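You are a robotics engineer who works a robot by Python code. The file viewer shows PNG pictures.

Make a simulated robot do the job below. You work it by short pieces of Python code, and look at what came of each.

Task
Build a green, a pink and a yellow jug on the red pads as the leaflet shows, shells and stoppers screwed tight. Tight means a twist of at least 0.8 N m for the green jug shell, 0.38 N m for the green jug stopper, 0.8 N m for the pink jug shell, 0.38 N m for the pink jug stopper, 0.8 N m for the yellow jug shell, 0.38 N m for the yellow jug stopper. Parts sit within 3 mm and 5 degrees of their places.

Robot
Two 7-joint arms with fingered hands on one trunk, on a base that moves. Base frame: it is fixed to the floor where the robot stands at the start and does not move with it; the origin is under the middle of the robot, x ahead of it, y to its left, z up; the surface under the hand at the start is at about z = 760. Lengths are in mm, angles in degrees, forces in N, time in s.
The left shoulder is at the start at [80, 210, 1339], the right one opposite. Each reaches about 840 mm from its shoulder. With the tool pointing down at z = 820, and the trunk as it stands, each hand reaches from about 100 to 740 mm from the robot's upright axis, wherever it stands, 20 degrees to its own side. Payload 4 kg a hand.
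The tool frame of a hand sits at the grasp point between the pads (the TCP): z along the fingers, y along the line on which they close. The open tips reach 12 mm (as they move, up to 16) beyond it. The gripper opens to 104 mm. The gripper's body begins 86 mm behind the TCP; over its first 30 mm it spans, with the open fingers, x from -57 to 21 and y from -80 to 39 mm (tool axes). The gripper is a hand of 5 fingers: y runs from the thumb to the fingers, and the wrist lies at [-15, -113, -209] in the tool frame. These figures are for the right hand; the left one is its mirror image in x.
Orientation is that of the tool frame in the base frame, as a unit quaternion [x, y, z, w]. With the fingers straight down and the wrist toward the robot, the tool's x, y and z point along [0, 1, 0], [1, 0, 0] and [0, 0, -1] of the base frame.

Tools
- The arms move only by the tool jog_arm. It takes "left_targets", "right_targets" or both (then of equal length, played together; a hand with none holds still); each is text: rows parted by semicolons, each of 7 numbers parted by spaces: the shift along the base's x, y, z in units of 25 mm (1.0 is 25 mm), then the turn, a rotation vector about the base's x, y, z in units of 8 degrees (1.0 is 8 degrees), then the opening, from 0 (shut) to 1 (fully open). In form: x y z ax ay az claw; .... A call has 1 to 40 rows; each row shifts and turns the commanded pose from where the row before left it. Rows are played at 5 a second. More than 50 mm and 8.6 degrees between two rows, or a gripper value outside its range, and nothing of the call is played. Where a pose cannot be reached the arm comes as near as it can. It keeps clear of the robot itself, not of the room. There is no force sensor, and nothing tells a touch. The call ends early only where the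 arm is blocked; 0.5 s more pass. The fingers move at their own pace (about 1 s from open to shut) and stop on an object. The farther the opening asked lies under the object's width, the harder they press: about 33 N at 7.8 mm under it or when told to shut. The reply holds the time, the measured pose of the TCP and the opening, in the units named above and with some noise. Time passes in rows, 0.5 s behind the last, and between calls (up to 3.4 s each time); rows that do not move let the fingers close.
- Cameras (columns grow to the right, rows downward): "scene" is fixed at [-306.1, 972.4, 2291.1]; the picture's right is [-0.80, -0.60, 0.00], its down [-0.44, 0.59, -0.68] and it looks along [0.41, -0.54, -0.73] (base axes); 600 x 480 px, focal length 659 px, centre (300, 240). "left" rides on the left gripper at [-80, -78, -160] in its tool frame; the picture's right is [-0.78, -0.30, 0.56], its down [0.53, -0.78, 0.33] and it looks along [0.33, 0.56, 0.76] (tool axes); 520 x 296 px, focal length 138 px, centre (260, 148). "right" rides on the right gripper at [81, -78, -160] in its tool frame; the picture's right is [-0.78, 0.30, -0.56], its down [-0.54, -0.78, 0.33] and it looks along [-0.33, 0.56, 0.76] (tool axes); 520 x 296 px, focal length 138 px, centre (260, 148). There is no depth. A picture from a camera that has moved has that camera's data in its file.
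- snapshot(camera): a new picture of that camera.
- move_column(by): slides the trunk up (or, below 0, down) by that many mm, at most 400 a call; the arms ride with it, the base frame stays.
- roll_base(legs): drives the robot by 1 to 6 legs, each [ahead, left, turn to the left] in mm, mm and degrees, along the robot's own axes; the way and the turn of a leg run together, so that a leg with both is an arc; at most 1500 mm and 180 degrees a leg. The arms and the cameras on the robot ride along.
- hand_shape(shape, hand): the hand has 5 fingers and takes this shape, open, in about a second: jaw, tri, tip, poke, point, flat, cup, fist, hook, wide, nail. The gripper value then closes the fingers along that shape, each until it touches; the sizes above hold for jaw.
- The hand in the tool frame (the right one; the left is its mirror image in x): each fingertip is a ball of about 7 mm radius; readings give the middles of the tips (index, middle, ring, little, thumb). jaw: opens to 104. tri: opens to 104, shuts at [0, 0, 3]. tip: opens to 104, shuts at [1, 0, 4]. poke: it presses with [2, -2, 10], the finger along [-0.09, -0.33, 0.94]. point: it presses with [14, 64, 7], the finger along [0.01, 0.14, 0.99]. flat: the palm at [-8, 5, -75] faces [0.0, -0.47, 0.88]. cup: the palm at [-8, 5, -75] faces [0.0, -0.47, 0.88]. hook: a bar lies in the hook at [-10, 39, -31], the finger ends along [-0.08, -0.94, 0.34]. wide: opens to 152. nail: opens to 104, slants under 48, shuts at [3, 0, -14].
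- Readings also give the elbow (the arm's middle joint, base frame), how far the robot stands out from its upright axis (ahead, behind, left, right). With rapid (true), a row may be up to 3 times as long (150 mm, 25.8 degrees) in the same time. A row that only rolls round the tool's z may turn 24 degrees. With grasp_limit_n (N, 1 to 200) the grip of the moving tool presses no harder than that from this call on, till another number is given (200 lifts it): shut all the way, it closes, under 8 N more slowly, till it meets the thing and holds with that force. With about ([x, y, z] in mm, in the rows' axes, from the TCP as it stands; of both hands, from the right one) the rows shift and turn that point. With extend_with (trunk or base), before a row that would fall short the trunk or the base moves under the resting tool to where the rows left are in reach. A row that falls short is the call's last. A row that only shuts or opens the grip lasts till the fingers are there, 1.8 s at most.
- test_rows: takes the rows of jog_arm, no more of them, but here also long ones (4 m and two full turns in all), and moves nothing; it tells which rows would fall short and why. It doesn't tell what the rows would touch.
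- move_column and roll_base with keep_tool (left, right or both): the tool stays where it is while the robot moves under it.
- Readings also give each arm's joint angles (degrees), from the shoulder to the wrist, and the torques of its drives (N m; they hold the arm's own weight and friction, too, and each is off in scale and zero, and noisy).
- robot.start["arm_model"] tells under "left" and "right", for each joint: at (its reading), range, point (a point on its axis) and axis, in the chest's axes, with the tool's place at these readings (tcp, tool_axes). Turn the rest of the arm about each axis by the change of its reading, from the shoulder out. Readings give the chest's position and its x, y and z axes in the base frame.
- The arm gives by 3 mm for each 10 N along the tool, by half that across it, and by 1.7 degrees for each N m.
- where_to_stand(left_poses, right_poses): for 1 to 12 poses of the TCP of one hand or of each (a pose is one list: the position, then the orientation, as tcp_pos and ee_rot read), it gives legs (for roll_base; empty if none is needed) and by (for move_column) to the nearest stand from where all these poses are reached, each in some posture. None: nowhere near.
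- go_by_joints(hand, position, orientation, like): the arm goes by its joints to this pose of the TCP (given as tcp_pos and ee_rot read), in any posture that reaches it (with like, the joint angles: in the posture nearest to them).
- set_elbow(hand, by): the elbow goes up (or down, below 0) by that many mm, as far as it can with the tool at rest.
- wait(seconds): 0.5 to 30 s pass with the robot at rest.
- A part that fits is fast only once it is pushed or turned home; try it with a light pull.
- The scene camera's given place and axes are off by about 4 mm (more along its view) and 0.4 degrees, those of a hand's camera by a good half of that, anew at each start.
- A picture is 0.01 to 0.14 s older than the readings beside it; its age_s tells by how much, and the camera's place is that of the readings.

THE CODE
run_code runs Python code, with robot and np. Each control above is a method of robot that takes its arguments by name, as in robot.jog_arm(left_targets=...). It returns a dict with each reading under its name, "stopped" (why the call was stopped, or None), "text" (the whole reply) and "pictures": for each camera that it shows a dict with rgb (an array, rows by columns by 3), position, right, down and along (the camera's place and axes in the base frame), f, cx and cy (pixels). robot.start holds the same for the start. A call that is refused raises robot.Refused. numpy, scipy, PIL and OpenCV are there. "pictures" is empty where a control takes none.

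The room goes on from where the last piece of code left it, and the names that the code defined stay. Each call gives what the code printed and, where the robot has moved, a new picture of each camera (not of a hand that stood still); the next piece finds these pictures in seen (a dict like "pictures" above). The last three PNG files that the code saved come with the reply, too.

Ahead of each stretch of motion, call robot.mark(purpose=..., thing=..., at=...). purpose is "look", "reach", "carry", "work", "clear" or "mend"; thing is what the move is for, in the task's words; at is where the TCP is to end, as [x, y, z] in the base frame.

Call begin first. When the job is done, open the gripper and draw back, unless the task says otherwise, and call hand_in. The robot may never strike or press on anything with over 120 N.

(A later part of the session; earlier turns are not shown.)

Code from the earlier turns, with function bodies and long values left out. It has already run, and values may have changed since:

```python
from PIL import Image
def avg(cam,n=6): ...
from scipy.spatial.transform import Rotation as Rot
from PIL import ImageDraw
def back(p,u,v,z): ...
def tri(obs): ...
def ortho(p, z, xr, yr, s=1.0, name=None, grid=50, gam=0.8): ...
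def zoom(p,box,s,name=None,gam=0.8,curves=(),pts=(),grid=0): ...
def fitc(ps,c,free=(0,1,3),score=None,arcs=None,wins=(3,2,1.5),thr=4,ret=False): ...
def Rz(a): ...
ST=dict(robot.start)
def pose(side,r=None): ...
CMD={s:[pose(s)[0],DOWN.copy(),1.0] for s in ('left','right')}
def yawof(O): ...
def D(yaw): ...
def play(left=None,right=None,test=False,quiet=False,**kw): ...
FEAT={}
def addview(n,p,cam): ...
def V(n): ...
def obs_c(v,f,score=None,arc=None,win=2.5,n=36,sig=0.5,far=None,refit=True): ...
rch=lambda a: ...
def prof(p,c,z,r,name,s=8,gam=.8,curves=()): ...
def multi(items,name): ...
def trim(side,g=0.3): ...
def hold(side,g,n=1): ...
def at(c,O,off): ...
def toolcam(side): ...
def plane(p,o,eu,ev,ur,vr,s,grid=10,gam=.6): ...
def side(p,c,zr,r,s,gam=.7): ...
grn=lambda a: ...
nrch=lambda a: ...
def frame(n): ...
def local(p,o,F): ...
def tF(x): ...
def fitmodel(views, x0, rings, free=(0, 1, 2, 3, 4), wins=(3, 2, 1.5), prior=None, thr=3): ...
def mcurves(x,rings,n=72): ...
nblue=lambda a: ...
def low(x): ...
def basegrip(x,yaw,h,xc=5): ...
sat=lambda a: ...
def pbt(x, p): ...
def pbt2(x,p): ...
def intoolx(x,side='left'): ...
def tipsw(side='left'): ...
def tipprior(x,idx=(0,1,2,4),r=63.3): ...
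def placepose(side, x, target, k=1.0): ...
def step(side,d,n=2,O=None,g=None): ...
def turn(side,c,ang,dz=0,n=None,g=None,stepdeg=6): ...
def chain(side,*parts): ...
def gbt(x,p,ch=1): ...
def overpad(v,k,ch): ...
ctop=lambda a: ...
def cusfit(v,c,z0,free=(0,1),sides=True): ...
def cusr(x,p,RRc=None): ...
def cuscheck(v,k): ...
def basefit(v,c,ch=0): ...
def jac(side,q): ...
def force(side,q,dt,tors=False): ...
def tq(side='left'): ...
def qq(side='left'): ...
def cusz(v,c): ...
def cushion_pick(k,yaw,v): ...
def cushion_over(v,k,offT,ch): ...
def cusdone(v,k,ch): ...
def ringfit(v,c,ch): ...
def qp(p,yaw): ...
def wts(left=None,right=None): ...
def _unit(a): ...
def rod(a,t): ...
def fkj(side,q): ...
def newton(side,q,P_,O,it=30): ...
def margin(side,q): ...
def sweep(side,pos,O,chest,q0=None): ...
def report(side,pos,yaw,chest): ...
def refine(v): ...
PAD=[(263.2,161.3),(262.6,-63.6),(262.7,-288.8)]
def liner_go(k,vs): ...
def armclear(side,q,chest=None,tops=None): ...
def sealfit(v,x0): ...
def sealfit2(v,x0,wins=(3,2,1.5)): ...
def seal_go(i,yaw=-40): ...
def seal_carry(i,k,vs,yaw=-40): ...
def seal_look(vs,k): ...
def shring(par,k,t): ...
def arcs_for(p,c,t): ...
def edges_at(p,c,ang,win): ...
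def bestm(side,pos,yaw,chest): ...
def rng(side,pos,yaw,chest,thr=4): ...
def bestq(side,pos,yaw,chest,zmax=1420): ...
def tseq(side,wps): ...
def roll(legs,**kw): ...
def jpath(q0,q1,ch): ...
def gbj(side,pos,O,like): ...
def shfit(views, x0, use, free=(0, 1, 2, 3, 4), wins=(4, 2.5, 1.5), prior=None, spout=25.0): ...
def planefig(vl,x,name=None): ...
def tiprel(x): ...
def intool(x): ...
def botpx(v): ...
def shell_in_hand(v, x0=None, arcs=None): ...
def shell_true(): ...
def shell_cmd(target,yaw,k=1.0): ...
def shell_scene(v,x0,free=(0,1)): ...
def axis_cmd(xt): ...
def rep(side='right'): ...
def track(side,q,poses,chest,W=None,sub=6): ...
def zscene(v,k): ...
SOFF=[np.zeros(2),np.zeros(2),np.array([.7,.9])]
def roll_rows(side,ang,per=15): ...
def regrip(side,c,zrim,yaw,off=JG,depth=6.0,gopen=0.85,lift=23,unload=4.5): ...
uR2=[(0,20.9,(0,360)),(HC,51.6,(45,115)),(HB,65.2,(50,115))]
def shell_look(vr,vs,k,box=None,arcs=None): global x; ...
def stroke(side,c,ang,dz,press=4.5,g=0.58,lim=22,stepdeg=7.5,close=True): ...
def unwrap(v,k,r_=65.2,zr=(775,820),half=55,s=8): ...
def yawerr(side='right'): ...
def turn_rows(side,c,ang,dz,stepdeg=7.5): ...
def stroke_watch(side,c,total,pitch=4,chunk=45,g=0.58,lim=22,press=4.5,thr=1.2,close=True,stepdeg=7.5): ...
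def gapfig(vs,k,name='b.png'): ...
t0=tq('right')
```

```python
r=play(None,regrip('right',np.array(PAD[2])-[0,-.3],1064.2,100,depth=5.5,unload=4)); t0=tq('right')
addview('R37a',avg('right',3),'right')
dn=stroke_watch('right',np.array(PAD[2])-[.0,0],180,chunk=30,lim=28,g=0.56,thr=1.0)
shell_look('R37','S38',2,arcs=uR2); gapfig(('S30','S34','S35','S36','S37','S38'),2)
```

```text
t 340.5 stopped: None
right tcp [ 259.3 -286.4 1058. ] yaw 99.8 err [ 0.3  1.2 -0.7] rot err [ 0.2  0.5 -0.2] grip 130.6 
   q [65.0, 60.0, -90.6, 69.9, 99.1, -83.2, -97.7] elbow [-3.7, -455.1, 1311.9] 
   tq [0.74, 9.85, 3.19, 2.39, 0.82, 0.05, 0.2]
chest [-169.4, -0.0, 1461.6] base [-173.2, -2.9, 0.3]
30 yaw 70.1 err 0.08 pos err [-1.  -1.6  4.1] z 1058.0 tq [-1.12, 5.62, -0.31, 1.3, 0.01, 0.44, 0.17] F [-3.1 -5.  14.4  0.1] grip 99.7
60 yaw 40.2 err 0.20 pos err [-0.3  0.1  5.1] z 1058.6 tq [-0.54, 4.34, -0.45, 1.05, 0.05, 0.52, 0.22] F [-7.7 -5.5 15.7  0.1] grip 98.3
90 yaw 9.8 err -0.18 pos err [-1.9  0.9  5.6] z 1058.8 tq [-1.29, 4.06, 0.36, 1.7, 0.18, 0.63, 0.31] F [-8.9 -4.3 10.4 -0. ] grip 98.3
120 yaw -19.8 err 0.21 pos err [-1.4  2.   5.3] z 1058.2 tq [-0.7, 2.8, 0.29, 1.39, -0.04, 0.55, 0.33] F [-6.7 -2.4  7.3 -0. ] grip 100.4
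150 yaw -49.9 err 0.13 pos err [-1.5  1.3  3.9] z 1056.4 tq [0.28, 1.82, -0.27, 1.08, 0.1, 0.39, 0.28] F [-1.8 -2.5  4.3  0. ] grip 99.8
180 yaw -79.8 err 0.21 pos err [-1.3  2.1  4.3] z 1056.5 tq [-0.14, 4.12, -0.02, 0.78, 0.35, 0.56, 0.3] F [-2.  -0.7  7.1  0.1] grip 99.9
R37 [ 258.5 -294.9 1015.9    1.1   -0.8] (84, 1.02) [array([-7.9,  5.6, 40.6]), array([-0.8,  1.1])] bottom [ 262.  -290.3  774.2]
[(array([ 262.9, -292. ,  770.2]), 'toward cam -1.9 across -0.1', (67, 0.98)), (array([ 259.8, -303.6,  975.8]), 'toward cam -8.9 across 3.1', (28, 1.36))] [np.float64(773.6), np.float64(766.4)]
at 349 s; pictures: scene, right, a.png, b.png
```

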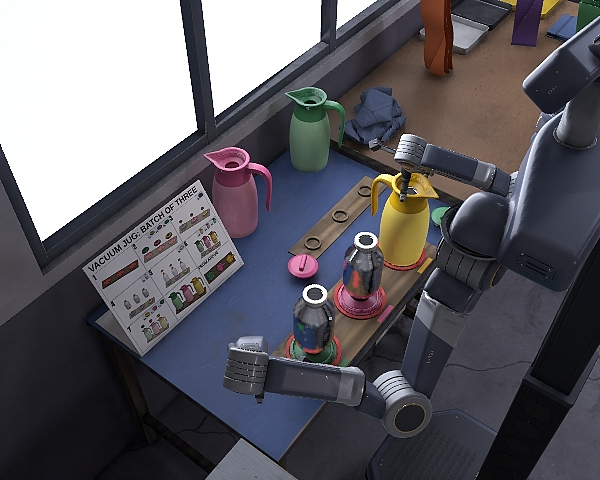

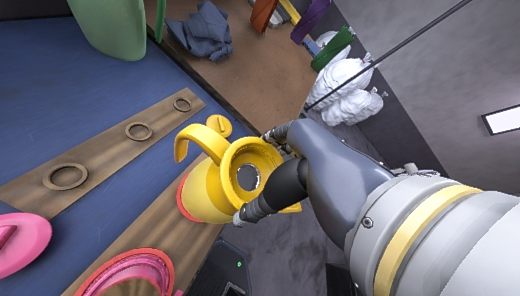

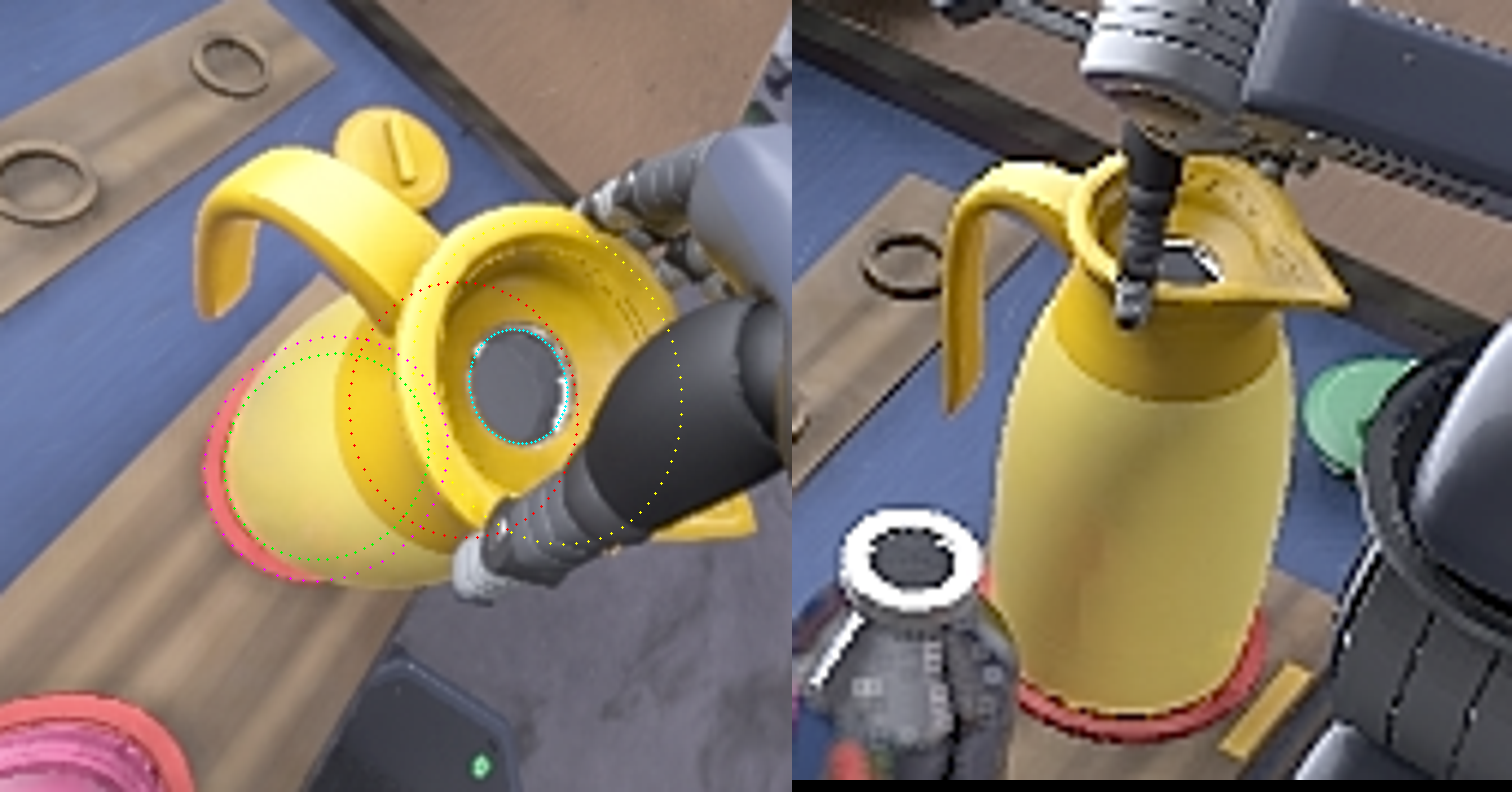

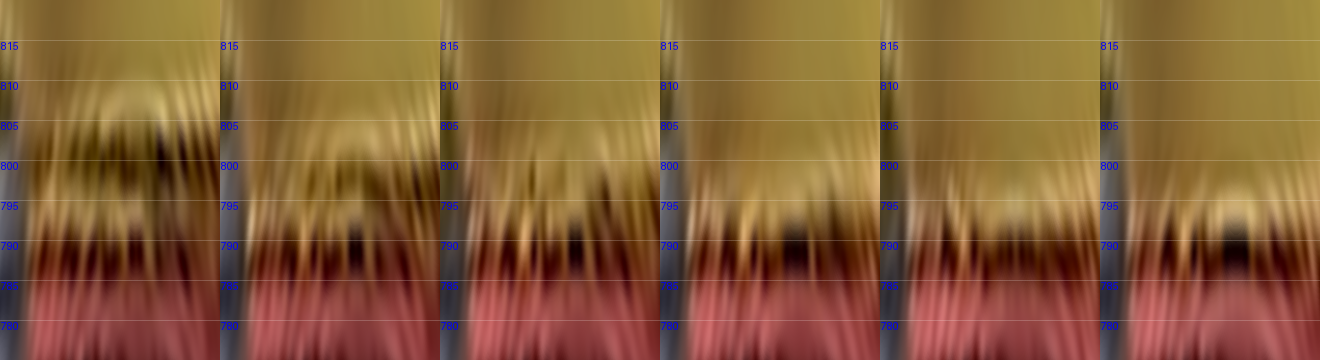

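```python
def zring(v,k,z0):
    p=V(v); c=np.array(FEAT['pad%d'%k][:2])+SOFF[k]; a=np.degrees(np.arctan2(p['position'][1]-c[1],p['position'][0]-c[0]))
    cc,info=fitc(p,(*c,z0+206.6,51.6),free=(2,),arcs=[(a-45,a+45)],wins=(2.5,1.5,1.2)); return round(float(cc[2]-206.6),1)
print([(v,zring(v,2,z)) for v,z in (('S30',801),('S31',800),('S32',799),('S33',799),('S34',797),('S35',795),('S36',793),('S37',791),('S38',790))])
multi([zoom(V(v),(365,160,445,280),4.5) for v in ('S34','S36','S38')],'a.png')
multi([zoom(V(v),(232,158,268,198),9) for v in ('R33','R35','R36','R37')],'b.png')
multi([zoom(V(v),(375,245,435,275),9) for v in ('S36','S38')],'c.png')
```

```text
[('S30', 800.9), ('S31', 800.2), ('S32', 798.8), ('S33', 798.8), ('S34', 797.2), ('S35', 795.1), ('S36', 793.3), ('S37', 790.7), ('S38', 789.5)]
at 349 s; pictures: a.png, b.png, c.png
```

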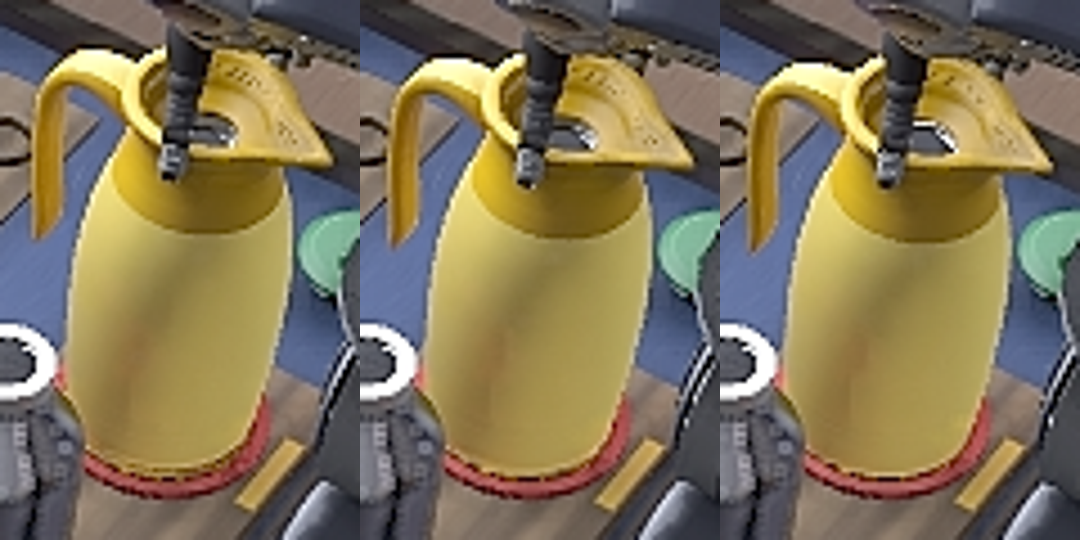

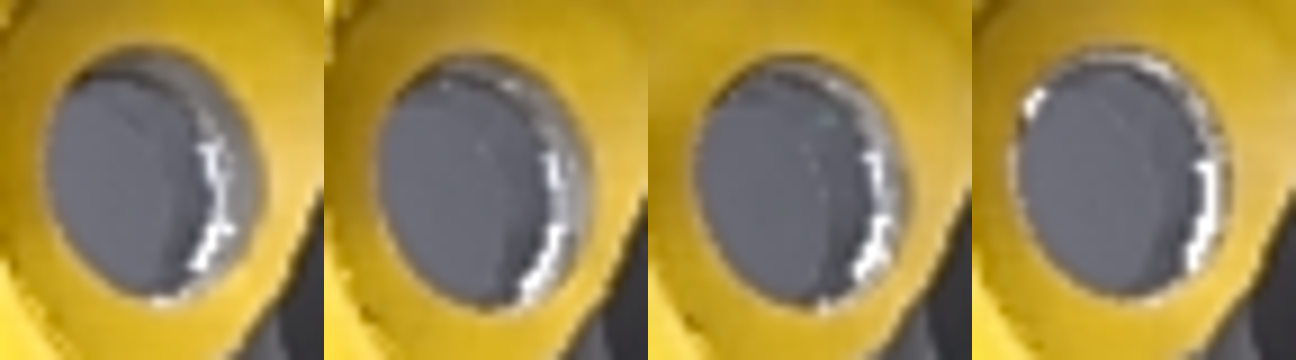

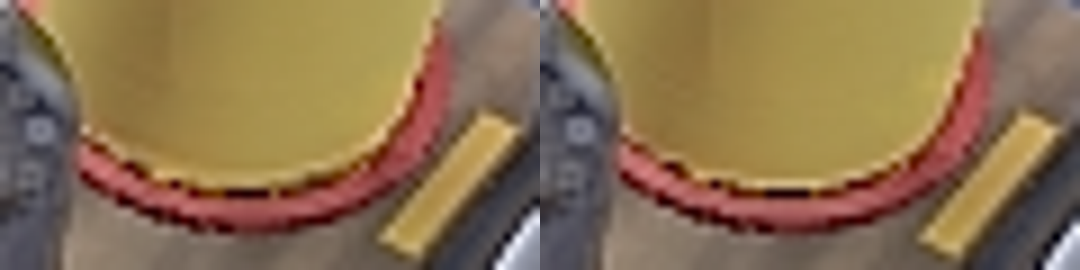

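```python
r=play(None,regrip('right',np.array(PAD[2])-[0,-.3],1062.2,100,depth=5.5,unload=4)); t0=tq('right')
addview('R38a',avg('right',3),'right')
dn=stroke_watch('right',np.array(PAD[2])-[-0.5,0],180,chunk=15,lim=30,g=0.56,thr=0.9)
addview('R38',avg('right',4),'right'); addview('S39',avg('scene',8),'scene'); print(zring('S39',2,789))
multi([zoom(V('R38a'),(130,90,310,270),4),zoom(V('R38'),(130,90,310,270),4)],'a.png')
```

```text
t 354.4 stopped: None
right tcp [ 259.3 -288.4 1053.2] yaw 99.6 err [ 0.3 -0.8 -3.5] rot err [ 0.3  0.5 -0.4] grip 129.3 
   q [65.0, 60.1, -91.6, 69.1, 99.9, -82.3, -98.7] elbow [1.1, -457.0, 1311.5] 
   tq [0.64, 10.05, 3.14, 2.19, 0.86, -0.04, 0.19]
chest [-169.2, -0.3, 1462.6] base [-173.2, -2.9, 0.3]
15 yaw 85.3 err 0.30 pos err [ 0.6 -1.8  0.4] z 1052.4 tq [-0.16, 7.44, 1.87, 1.99, 0.86, 0.25, 0.42] F [-0.4 -3.2  5.7  0.3] grip 105.4
30 yaw 71.2 err 1.24 pos err [ 1.  -0.4  0.3] z 1052.2 tq [-0.66, 6.56, 1.33, 1.43, 0.6, 0.41, 0.65] F [-1.8 -4.4  9.2  0.6] grip 105.0
786.5
at 357 s; pictures: scene, right, a.png
```

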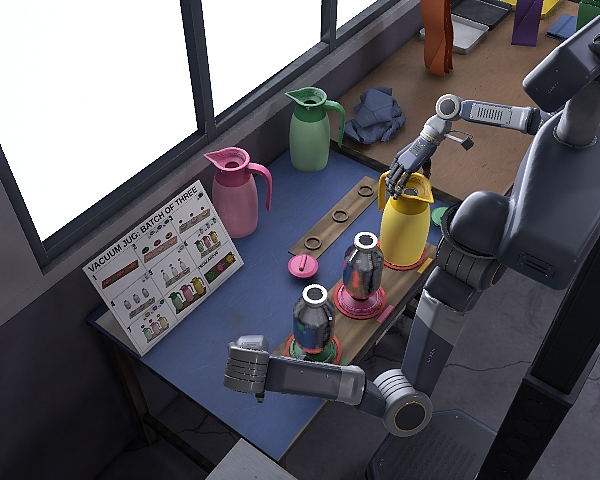

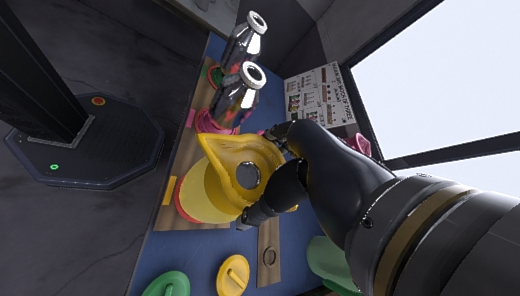

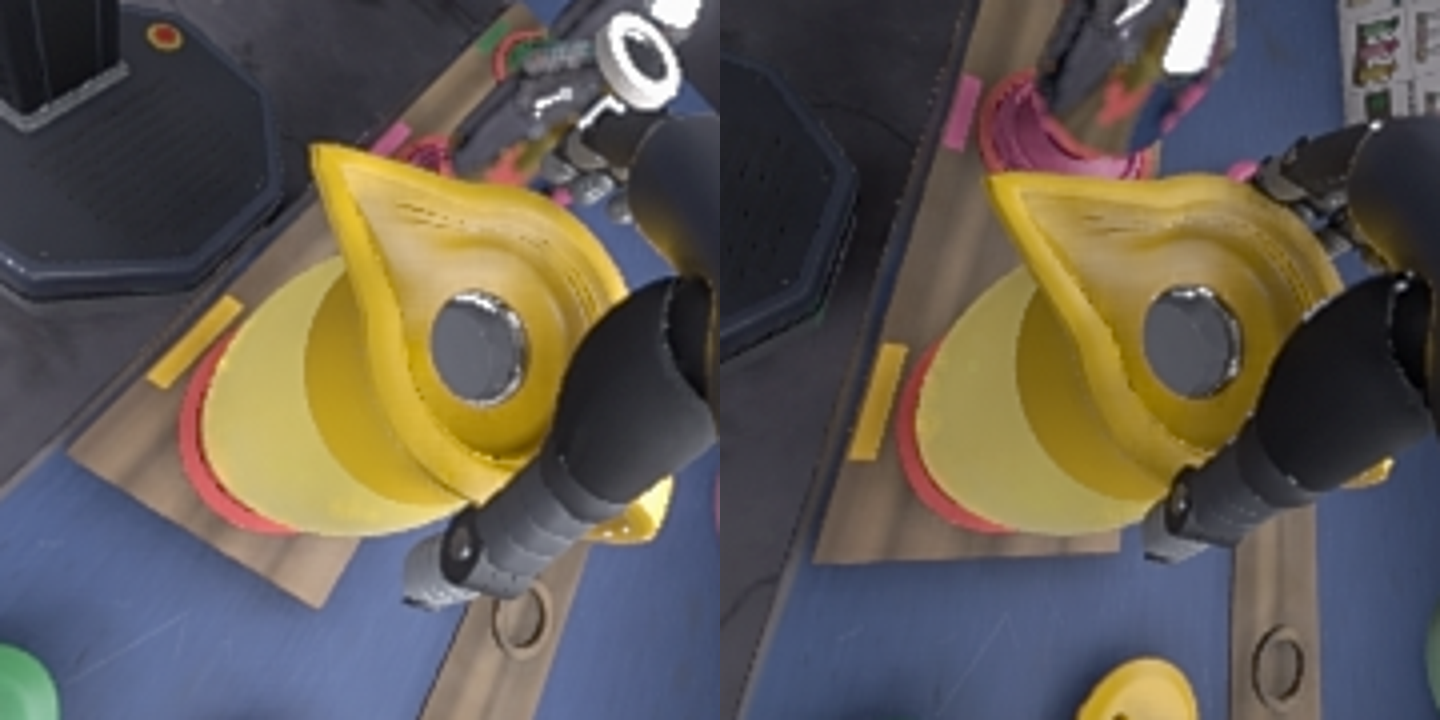

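```python
print(ST['right_fingertips'])
def spoutang(v,k,zr,guess):
    p=V(v); c=np.array(PAD[k])
    return ortho(p,zr,(c[0]-100,c[0]+100),(c[1]-100,c[1]+100),3.5,grid=20)
multi([spoutang('R38a',2,1062,180),spoutang('R38',2,1059,160)],'a.png')
gapfig(('S36','S37','S38','S39'),2)
multi([zoom(V(v),(365,160,445,280),5) for v in ('S38','S39')],'c.png')
for v in ('R38a','R38'):
    p=V(v); a=np.degrees(np.arctan2(*(p['position'][:2]-PAD[2])[::-1]))
    obs_c(v,'pad2',rch,arc=(a-60,a+60),n=50); refine(v); p=V(v)
    print(v,fitc(p,(*PAD[2],995,51.6),free=(0,1,2),arcs=[(a-50,a+50)]),fitc(p,(*PAD[2],790,65.2),free=(0,1),arcs=[(a-40,a+40)]))
```

```text
[[5.9, 59.8, 1.9], [-11.2, 56.7, 4.1], [-28.1, 54.8, 0.2], [-42.4, 52.5, -16.6], [-4.4, -62.1, 1.7]]
R38a (array([ 259.6, -291. , 1007.3,   51.6]), (72, 0.12)) (array([ 263.2, -286.9,  790. ,   65.2]), (72, 0.22))
R38 (array([ 255.3, -287.9, 1008.7,   51.6]), (72, 0.12)) (array([ 261.6, -287.4,  790. ,   65.2]), (72, 0.21))
at 357 s; pictures: a.png, b.png, c.png
```

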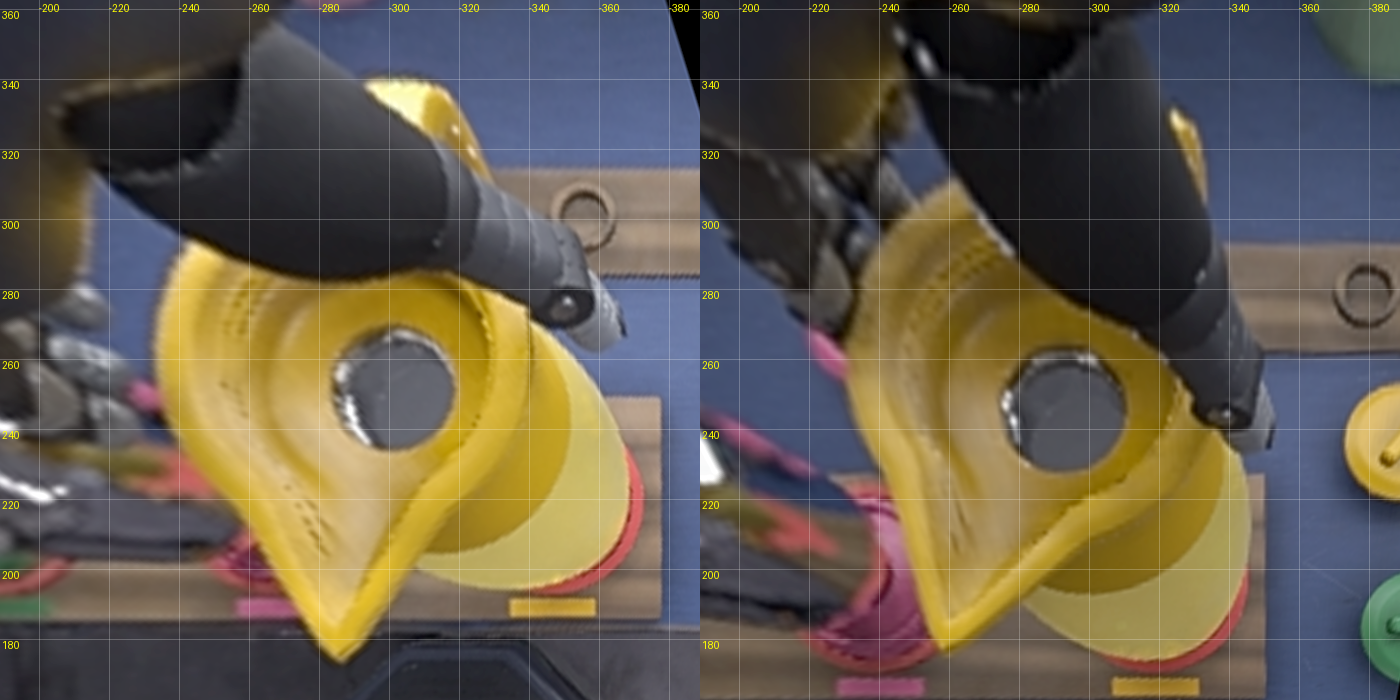

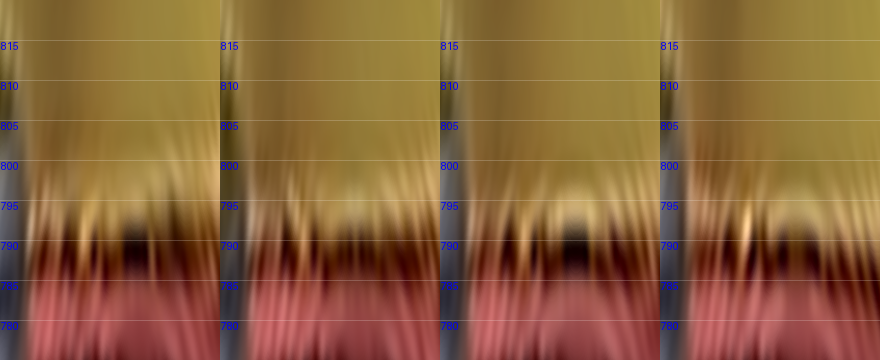

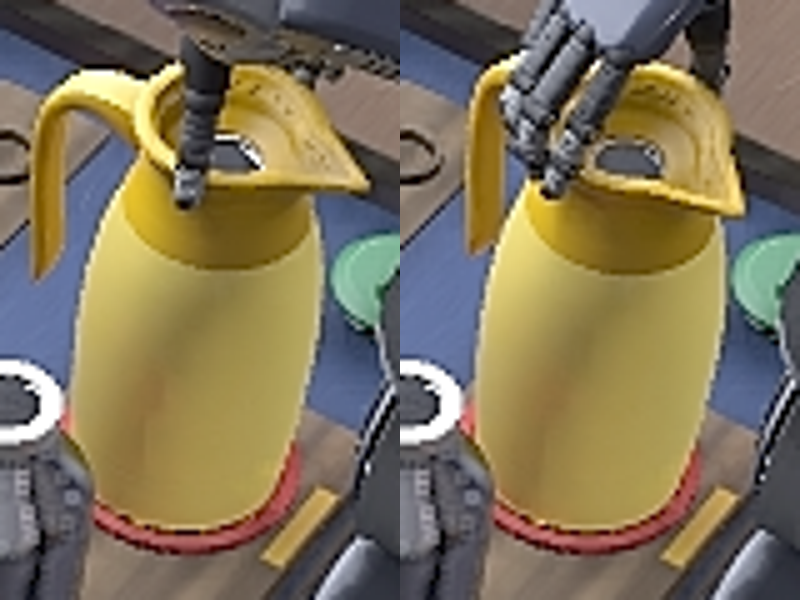

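```python
y0=yawof(CMD['right'][1]); JG2=(-7,-1.5,0)
g=at((*PAD[2],1061.7-4.5),D(y0),JG2)
r=play(None,chain('right',lambda:step('right',(0,0,1),1,O=Rz(1.2)@CMD['right'][1]),lambda:hold('right',0.8,1),lambda:step('right',g-CMD['right'][0],2,O=D(y0)))); t0=tq('right')
addview('R39a',avg('right',3),'right'); addview('S40',avg('scene',8),'scene'); print(zring('S40',2,789))
def rimfit(v,k,zr):
    p=V(v); a=np.degrees(np.arctan2(*(p['position'][:2]-PAD[k])[::-1]))
    obs_c(v,'pad%d'%k,rch,arc=(a-60,a+60),n=50); refine(v); p=V(v)
    cc=fitc(p,(*PAD[k],zr-65.8,51.6),free=(0,1),arcs=[(a-50,a+50)])[0]
    return cc[:2]-PAD[k]
print(rimfit('R38a',2,1061.7),rimfit('R38',2,1061.7),rimfit('R39a',2,1061.7))
dn=stroke_watch('right',np.array(PAD[2]),30,chunk=10,lim=40,g=0.5,thr=2.2,press=5,stepdeg=5)
print(ST['right_fingertips'])
addview('R39',avg('right',4),'right'); addview('S41',avg('scene',8),'scene'); print(zring('S41',2,789),rimfit('R39',2,1061.7))
multi([spoutang('R39a',2,1062,180),spoutang('R39',2,1062,160)],'a.png')
```

```text
t 359.4 stopped: None
right tcp [ 257.6 -285.1 1056.3] yaw 69.9 err [ 1.  -0.1 -0.9] rot err [ 0.1 -0.  -0.1] grip 121.9 
   q [78.9, 56.2, -95.5, 83.6, 91.9, -66.2, -71.1] elbow [-64.1, -460.1, 1296.8] 
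   tq [0.29, 8.72, 3.48, 2.56, 0.82, 0.36, 0.18]
chest [-170.4, -0.1, 1461.2] base [-173.2, -2.9, 0.3]
789.5
[-1.7  0.2] [-4.7  2.3] [-3.2 -0.1]
10 yaw 61.3 err 1.29 pos err [-1.8  0.6  3.4] z 1055.5 tq [-0.77, 6.01, 1.31, 0.6, 0.31, 1.37, 0.7] F [-5.  -3.9 12.4  0.8] grip 97.9
20 yaw 51.0 err 0.99 pos err [ 1.9 -0.4  3.8] z 1055.8 tq [0.04, 5.32, 0.46, 0.98, 0.34, 0.93, 0.67] F [-4.3 -4.1 12.7  0.7] grip 98.0
30 yaw 42.4 err 2.35 pos err [-2.7  2.7  3. ] z 1054.9 tq [0.29, 6.3, 2.49, -0.34, -0.06, 1.63, 0.95] F [-8.5 -2.2 12.7  1.1] grip 98.2
[[8.7, 52.2, 4.0], [-9.9, 53.3, 3.6], [-27.0, 51.9, 0.1], [-41.3, 50.4, -15.2], [-5.9, -58.3, 1.3]]
788.3 [-1.8  1.5]
at 363 s; pictures: scene, right, a.png
```

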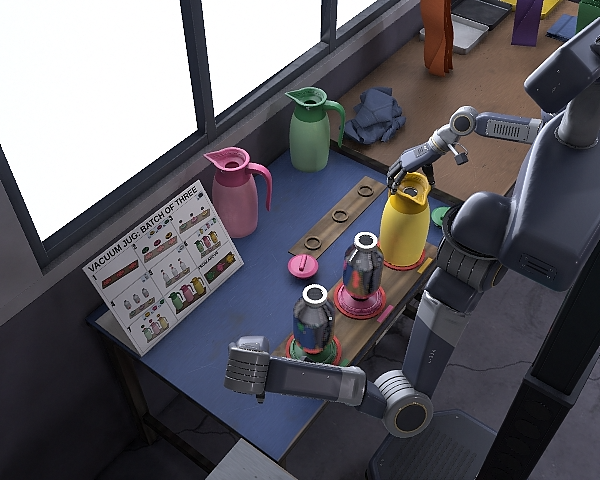

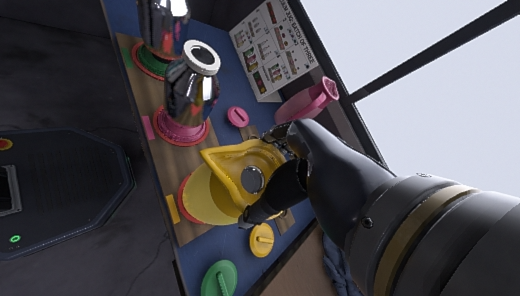

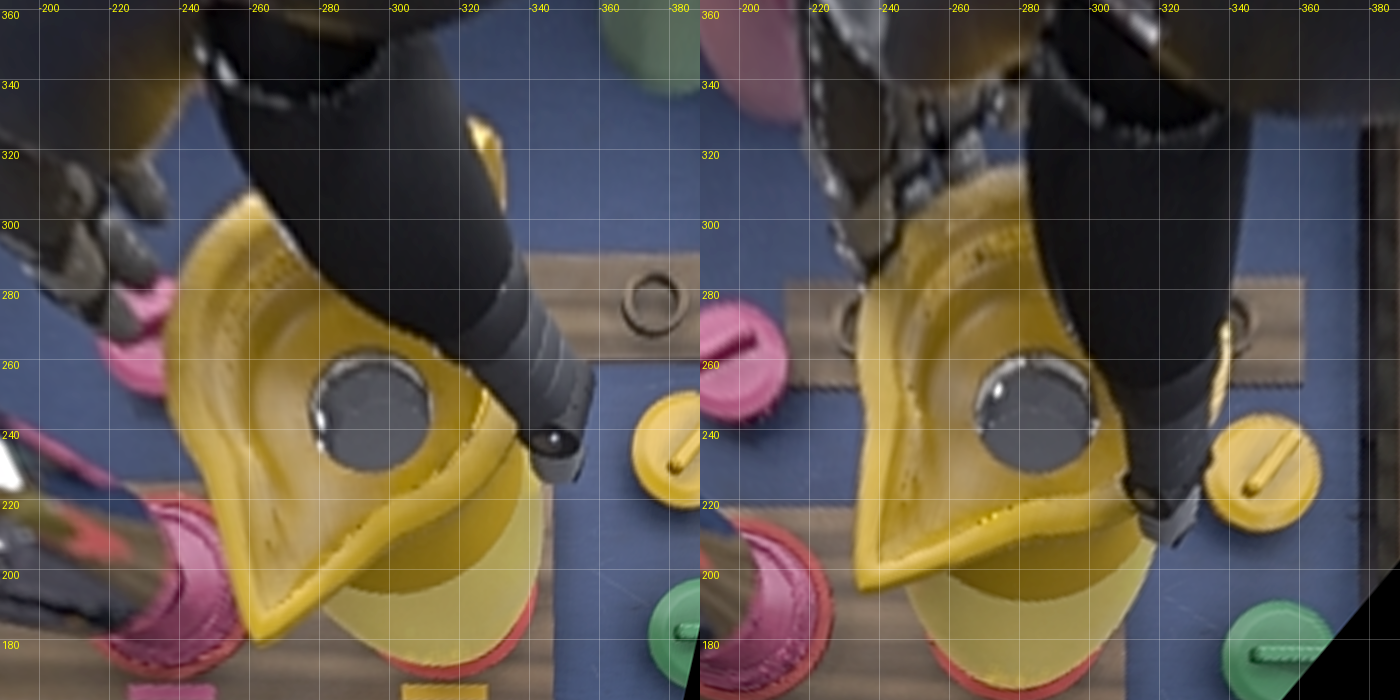

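```python
dn=stroke_watch('right',np.array(PAD[2]),6,chunk=6,lim=40,g=0.5,thr=3,close=False,stepdeg=3)
print(ST['right_fingertips'])
addview('R40',avg('right',4),'right'); addview('S42',avg('scene',8),'scene'); print(zring('S42',2,789),rimfit('R40',2,1061.7))
multi([spoutang('R39',2,1062,180),spoutang('R40',2,1062,160)],'a.png')
```

```text
6 yaw 35.7 err 1.74 pos err [-0.7  0.5  3.3] z 1055.1 tq [0.1, 4.06, 0.48, 1.33, 0.48, 0.89, 0.86] F [-6.  -5.3 12.5  0.8] grip 97.8
[[5.6, 52.3, 3.8], [-11.9, 51.8, 4.3], [-28.5, 50.0, 1.4], [-41.3, 50.4, -15.2], [1.0, -58.0, 2.2]]
789.5 [-2.4  1. ]
at 364 s; pictures: scene, right, a.png
```

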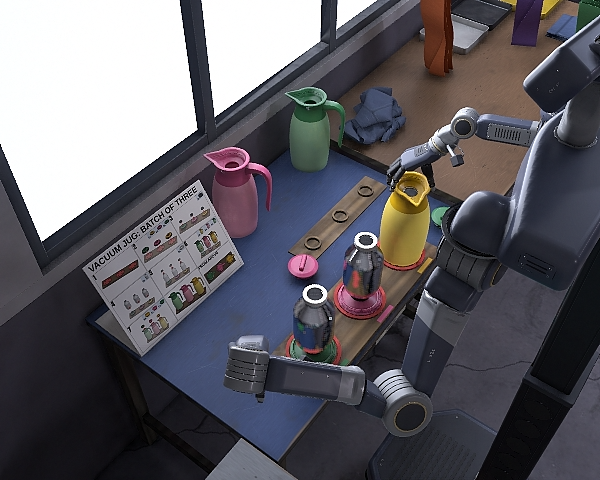

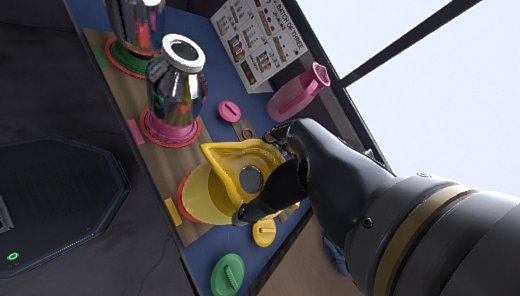

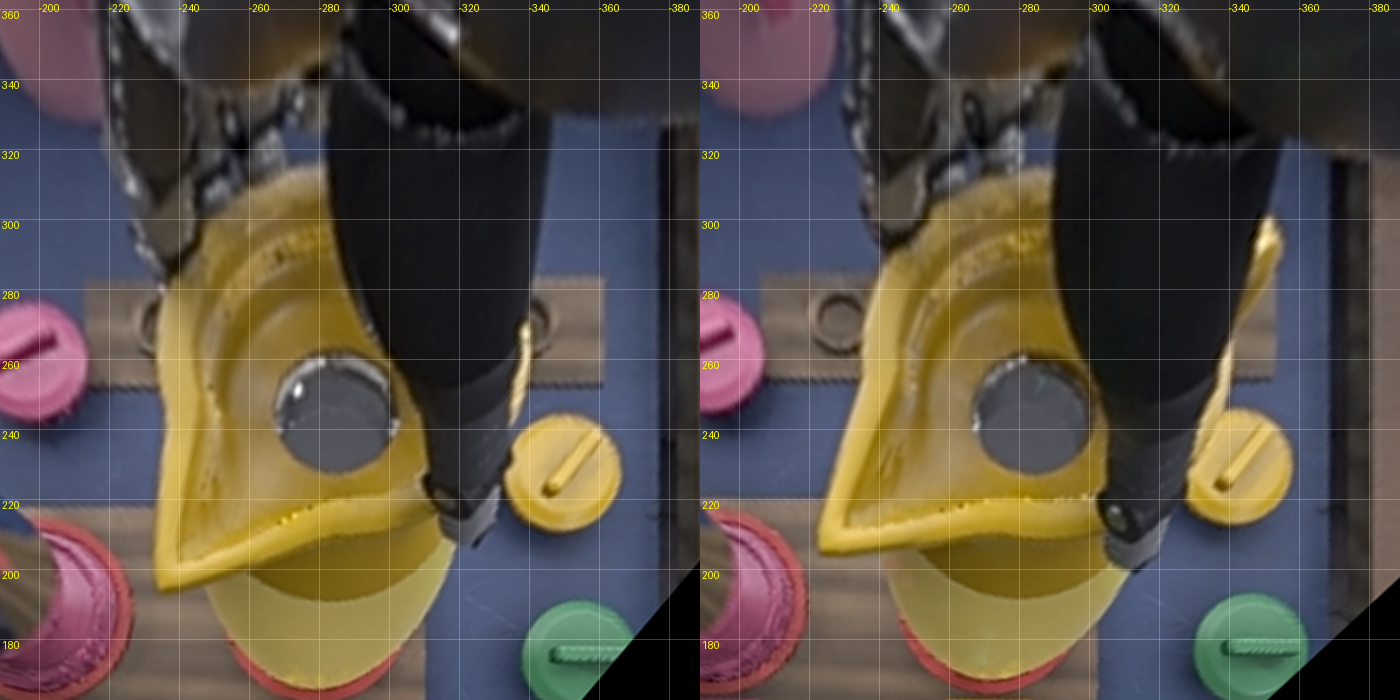

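```python
def spout_deg(v,k,zr,guess):
    # angle of the spout's tip from the rim's outline in a hand view
    p=V(v); c=np.array(PAD[k])+rimfit(v,k,zr)+[2.5,0]*np.array([1,1])*0
    an=np.radians(np.arange(guess-25,guess+25,.5)); rs=np.arange(60,95,.5)
    X=np.stack([c[0]+rs[None]*np.cos(an)[:,None],c[1]+rs[None]*np.sin(an)[:,None],np.full((len(an),len(rs)),zr)],-1)
    return X
def tight_step(side,c,deg,dz=0,n=2):
    rows_=chain(side,*([lambda:step(side,(0,0,dz),2)] if dz else []),*([lambda:turn(side,c,-deg,n=n)] if deg else []))
    r=play(**{side:rows_},quiet=True); P_,O_=pose(side)
    print('yaw %.1f err %.2f'%(yawof(O_),yawerr(side)),'pos err',np.round(P_-CMD[side][0],1),'z',P_[2],'tq',ST[side+'_joint torques'],'F',np.round(force(side,qq(side),tq(side)-t0,True)[0],2),'grip',ST[side+'_grip_width'],ST[side+'_fingertips'], r['stopped'])
tight_step('right',PAD[2],6,dz=-8)
addview('R41',avg('right',3),'right')
tight_step('right',PAD[2],6)
addview('R42',avg('right',3),'right'); addview('S43',avg('scene',8),'scene'); print(zring('S43',2,789),rimfit('R41',2,1061.7),rimfit('R42',2,1061.7))
multi([spoutang('R41',2,1062,180),spoutang('R42',2,1062,160)],'a.png')
```

```text
yaw 29.2 err 1.23 pos err [-2.9  3.  11. ] z 1054.8 tq [0.22, 4.66, -0.75, -2.44, -0.77, 0.49, 0.47] F [-11.1  -2.4  23.3   0.6] grip 97.8 [[8.2, 49.7, 3.3], [-10.6, 52.7, 4.3], [-27.3, 52.6, 0.7], [-41.3, 50.4, -15.2], [-8.8, -59.5, 1.1]] None
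yaw 24.1 err 2.08 pos err [-2.7  4.6  9.3] z 1053.1 tq [1.18, 4.91, -0.08, -2.67, -1.0, 0.5, 0.78] F [-11.4  -1.3  21.9   1. ] grip 97.8 [[11.1, 49.2, 4.5], [-9.3, 53.1, 3.7], [-27.9, 52.7, 0.0], [-41.3, 50.4, -15.2], [-15.4, -58.1, -1.1]] None
790.1 [-2.1  1.2] [-1.   1.2]
at 366 s; pictures: scene, right, a.png
```

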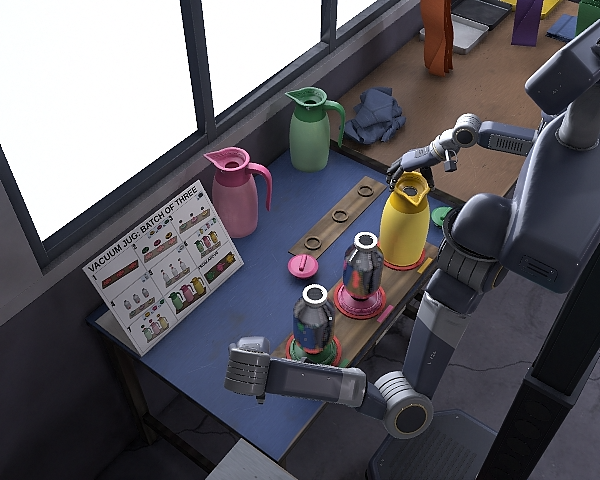

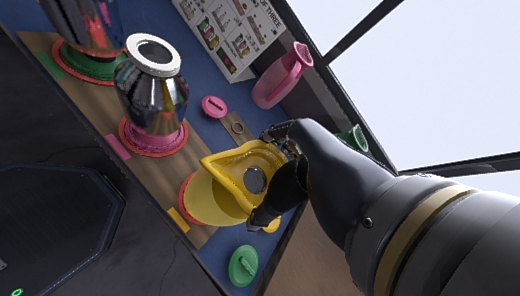

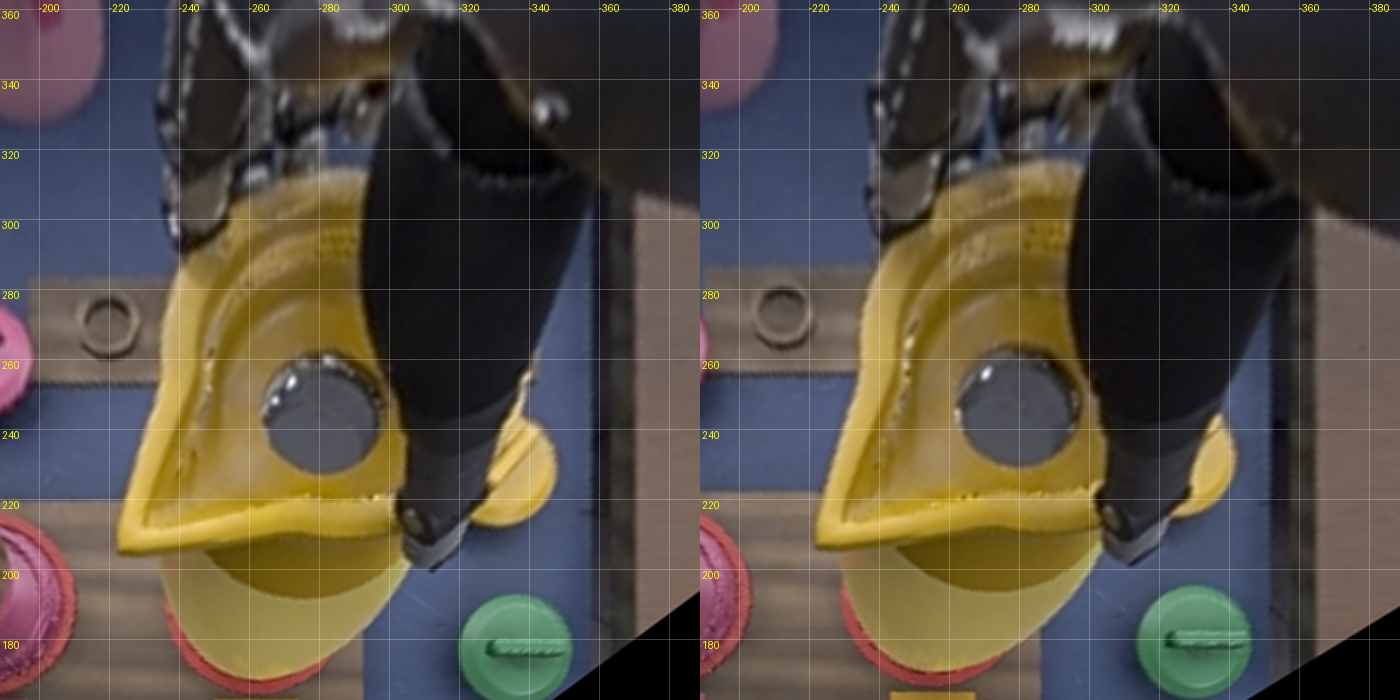

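```python
def fingerside(side,c,d=30): return np.array(c)+(CMD[side][1]@[0,d,0])[:2]
tight_step('right',fingerside('right',PAD[2]),6,dz=-3)
addview('R43',avg('right',3),'right'); addview('S44',avg('scene',8),'scene'); print(zring('S44',2,789),rimfit('R43',2,1061.7))
multi([spoutang('R42',2,1062,180),spoutang('R43',2,1062,160)],'a.png')
```

```text
yaw 18.2 err 2.23 pos err [-3.   4.3 11. ] z 1051.8 tq [0.8, 3.93, -1.37, -4.19, -0.72, -0.39, 1.02] F [-11.   -2.6  26.5   1.2] grip 97.4 [[12.7, 47.4, 5.1], [-9.3, 53.1, 3.7], [-27.0, 54.2, -1.3], [-41.3, 50.4, -15.2], [-24.3, -56.9, -2.6]] None
789.8 [-1.   1.2]
at 367 s; pictures: scene, right, a.png
```

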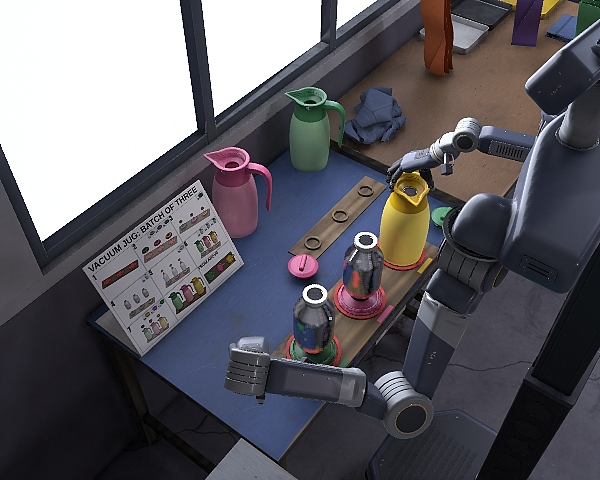

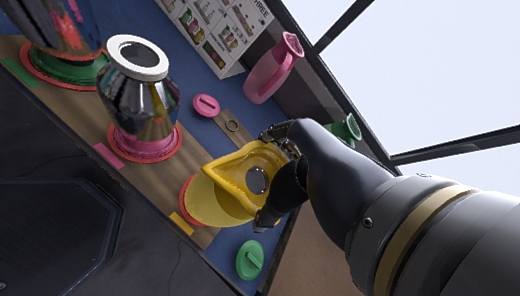

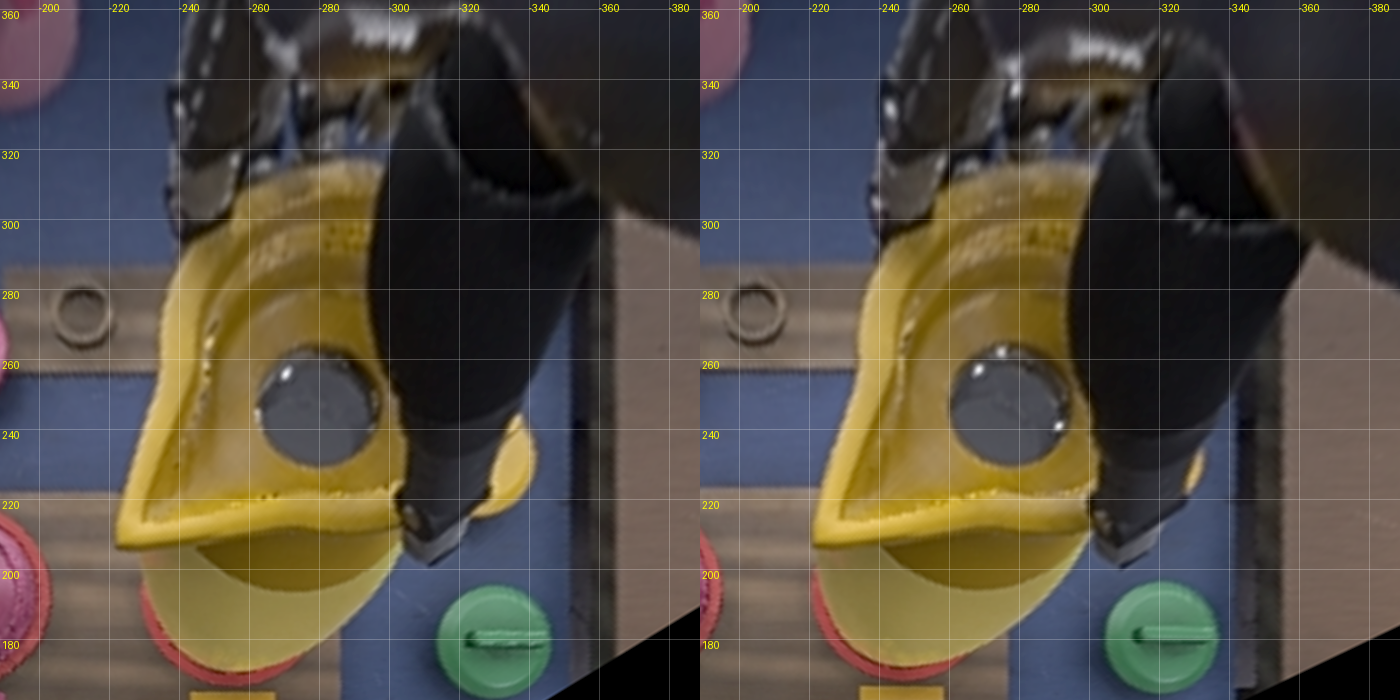

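```python
# leaflet plane from its corners
S=V('S20')
c_br=np.array(FEAT['lc']); 
bl=back(S,60+212/2.6,200+407/2.6,766); print(c_br,bl)
tr_=tri([(S,80+597/5,175+22/5),(V('R16'),171.5,41)]); print(tr_)
eu=_unit(c_br-bl); ev=tr_[0]-c_br; ev=_unit(ev-eu*(ev@eu)); print(eu,ev)
ims=[plane(V(v),c_br,eu,ev,(-290,5),(-5,100),4.8,gam=.9) for v in ('L46','L47')]
W=Image.new('RGB',(ims[0].width,ims[0].height*2))
for i,m in enumerate(ims): W.paste(m,(0,i*m.height))
W.save('a.png')
```

```text
[622.7  26.9 766. ] [628.2 447.4 766. ]
(array([ 769.3,   25.3, 1027.2]), [array([0.2, 0.3]), array([ 0.3, -0.3])])
[-0. -1. -0.] [ 0.5 -0.   0.9]
at 367 s; pictures: a.png
```

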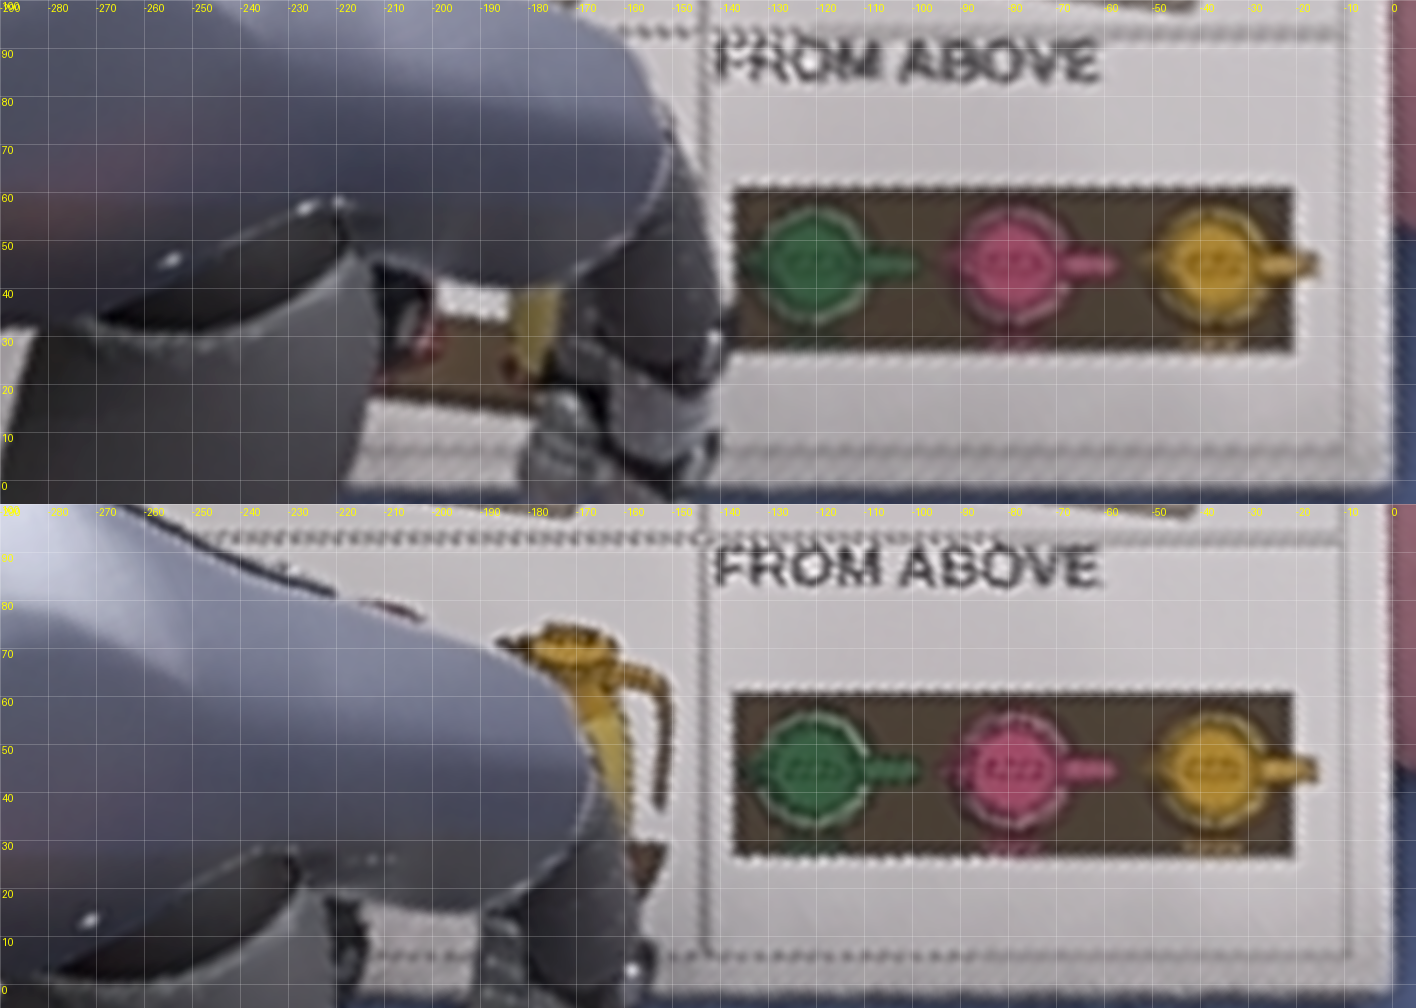

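```python
def spout_fit(v,k,zr,guess,c=None):
    p=V(v); c=np.array(PAD[k]) if c is None else c
    im=ortho(p,zr,(c[0]-100,c[0]+100),(c[1]-100,c[1]+100),3.5,grid=20); d=ImageDraw.Draw(im,'RGBA')
    for a in (guess-10,guess-5,guess,guess+5,guess+10):
        u=np.array([-np.sin(np.radians(a)),-np.cos(np.radians(a))])*3.5
        d.line([tuple(350+u*70),tuple(350+u*100)],fill=(0,255,255,255) if a==guess else (0,0,255,160))
    return im
Rp=chain('right',lambda:step('right',np.r_[(CMD['right'][1]@[-3,0,0])[:2],11.5],5),lambda:turn('right',PAD[2],-22,stepdeg=5))
r=play(None,Rp); rep()
addview('R44',avg('right',3),'right'); addview('S45',avg('scene',8),'scene'); print(zring('S45',2,789),rimfit('R44',2,1061.7))
multi([spout_fit('R44',2,1062.5,90),spout_fit('S45',2,1062.5,90,np.array(PAD[2])+[.5,.5])],'a.png')
```

```text
t 369.7 stopped: None
right tcp [ 262.4 -271.7 1054.2] yaw -1.6 err [-2.4 10.1  1.9] rot err [ 0.2 -0.1  4.4] grip 92.5 
   q [96.4, 36.9, -107.7, 107.8, 21.5, -59.3, 23.3] elbow [-128.8, -394.2, 1226.9] 
   tq [3.71, 6.59, 4.93, -0.63, -1.63, -0.14, 1.73]
chest [-172.2, 3.3, 1461.8] base [-173.2, -2.9, 0.3]
F,Tz [-6.9  4.3  6.3  2.1] yaw err 4.38 tips [[13.8, 43.4, 4.5], [-6.7, 53.7, 4.2], [-25.4, 56.7, -1.4], [-41.3, 50.4, -15.2], [-30.7, -54.6, -4.7]] ["right joints allow a turn about the tool's z of: [90.0, -210.0]"]
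796.8 [ 1.8 -3.6]
at 370 s; pictures: scene, right, a.png
```

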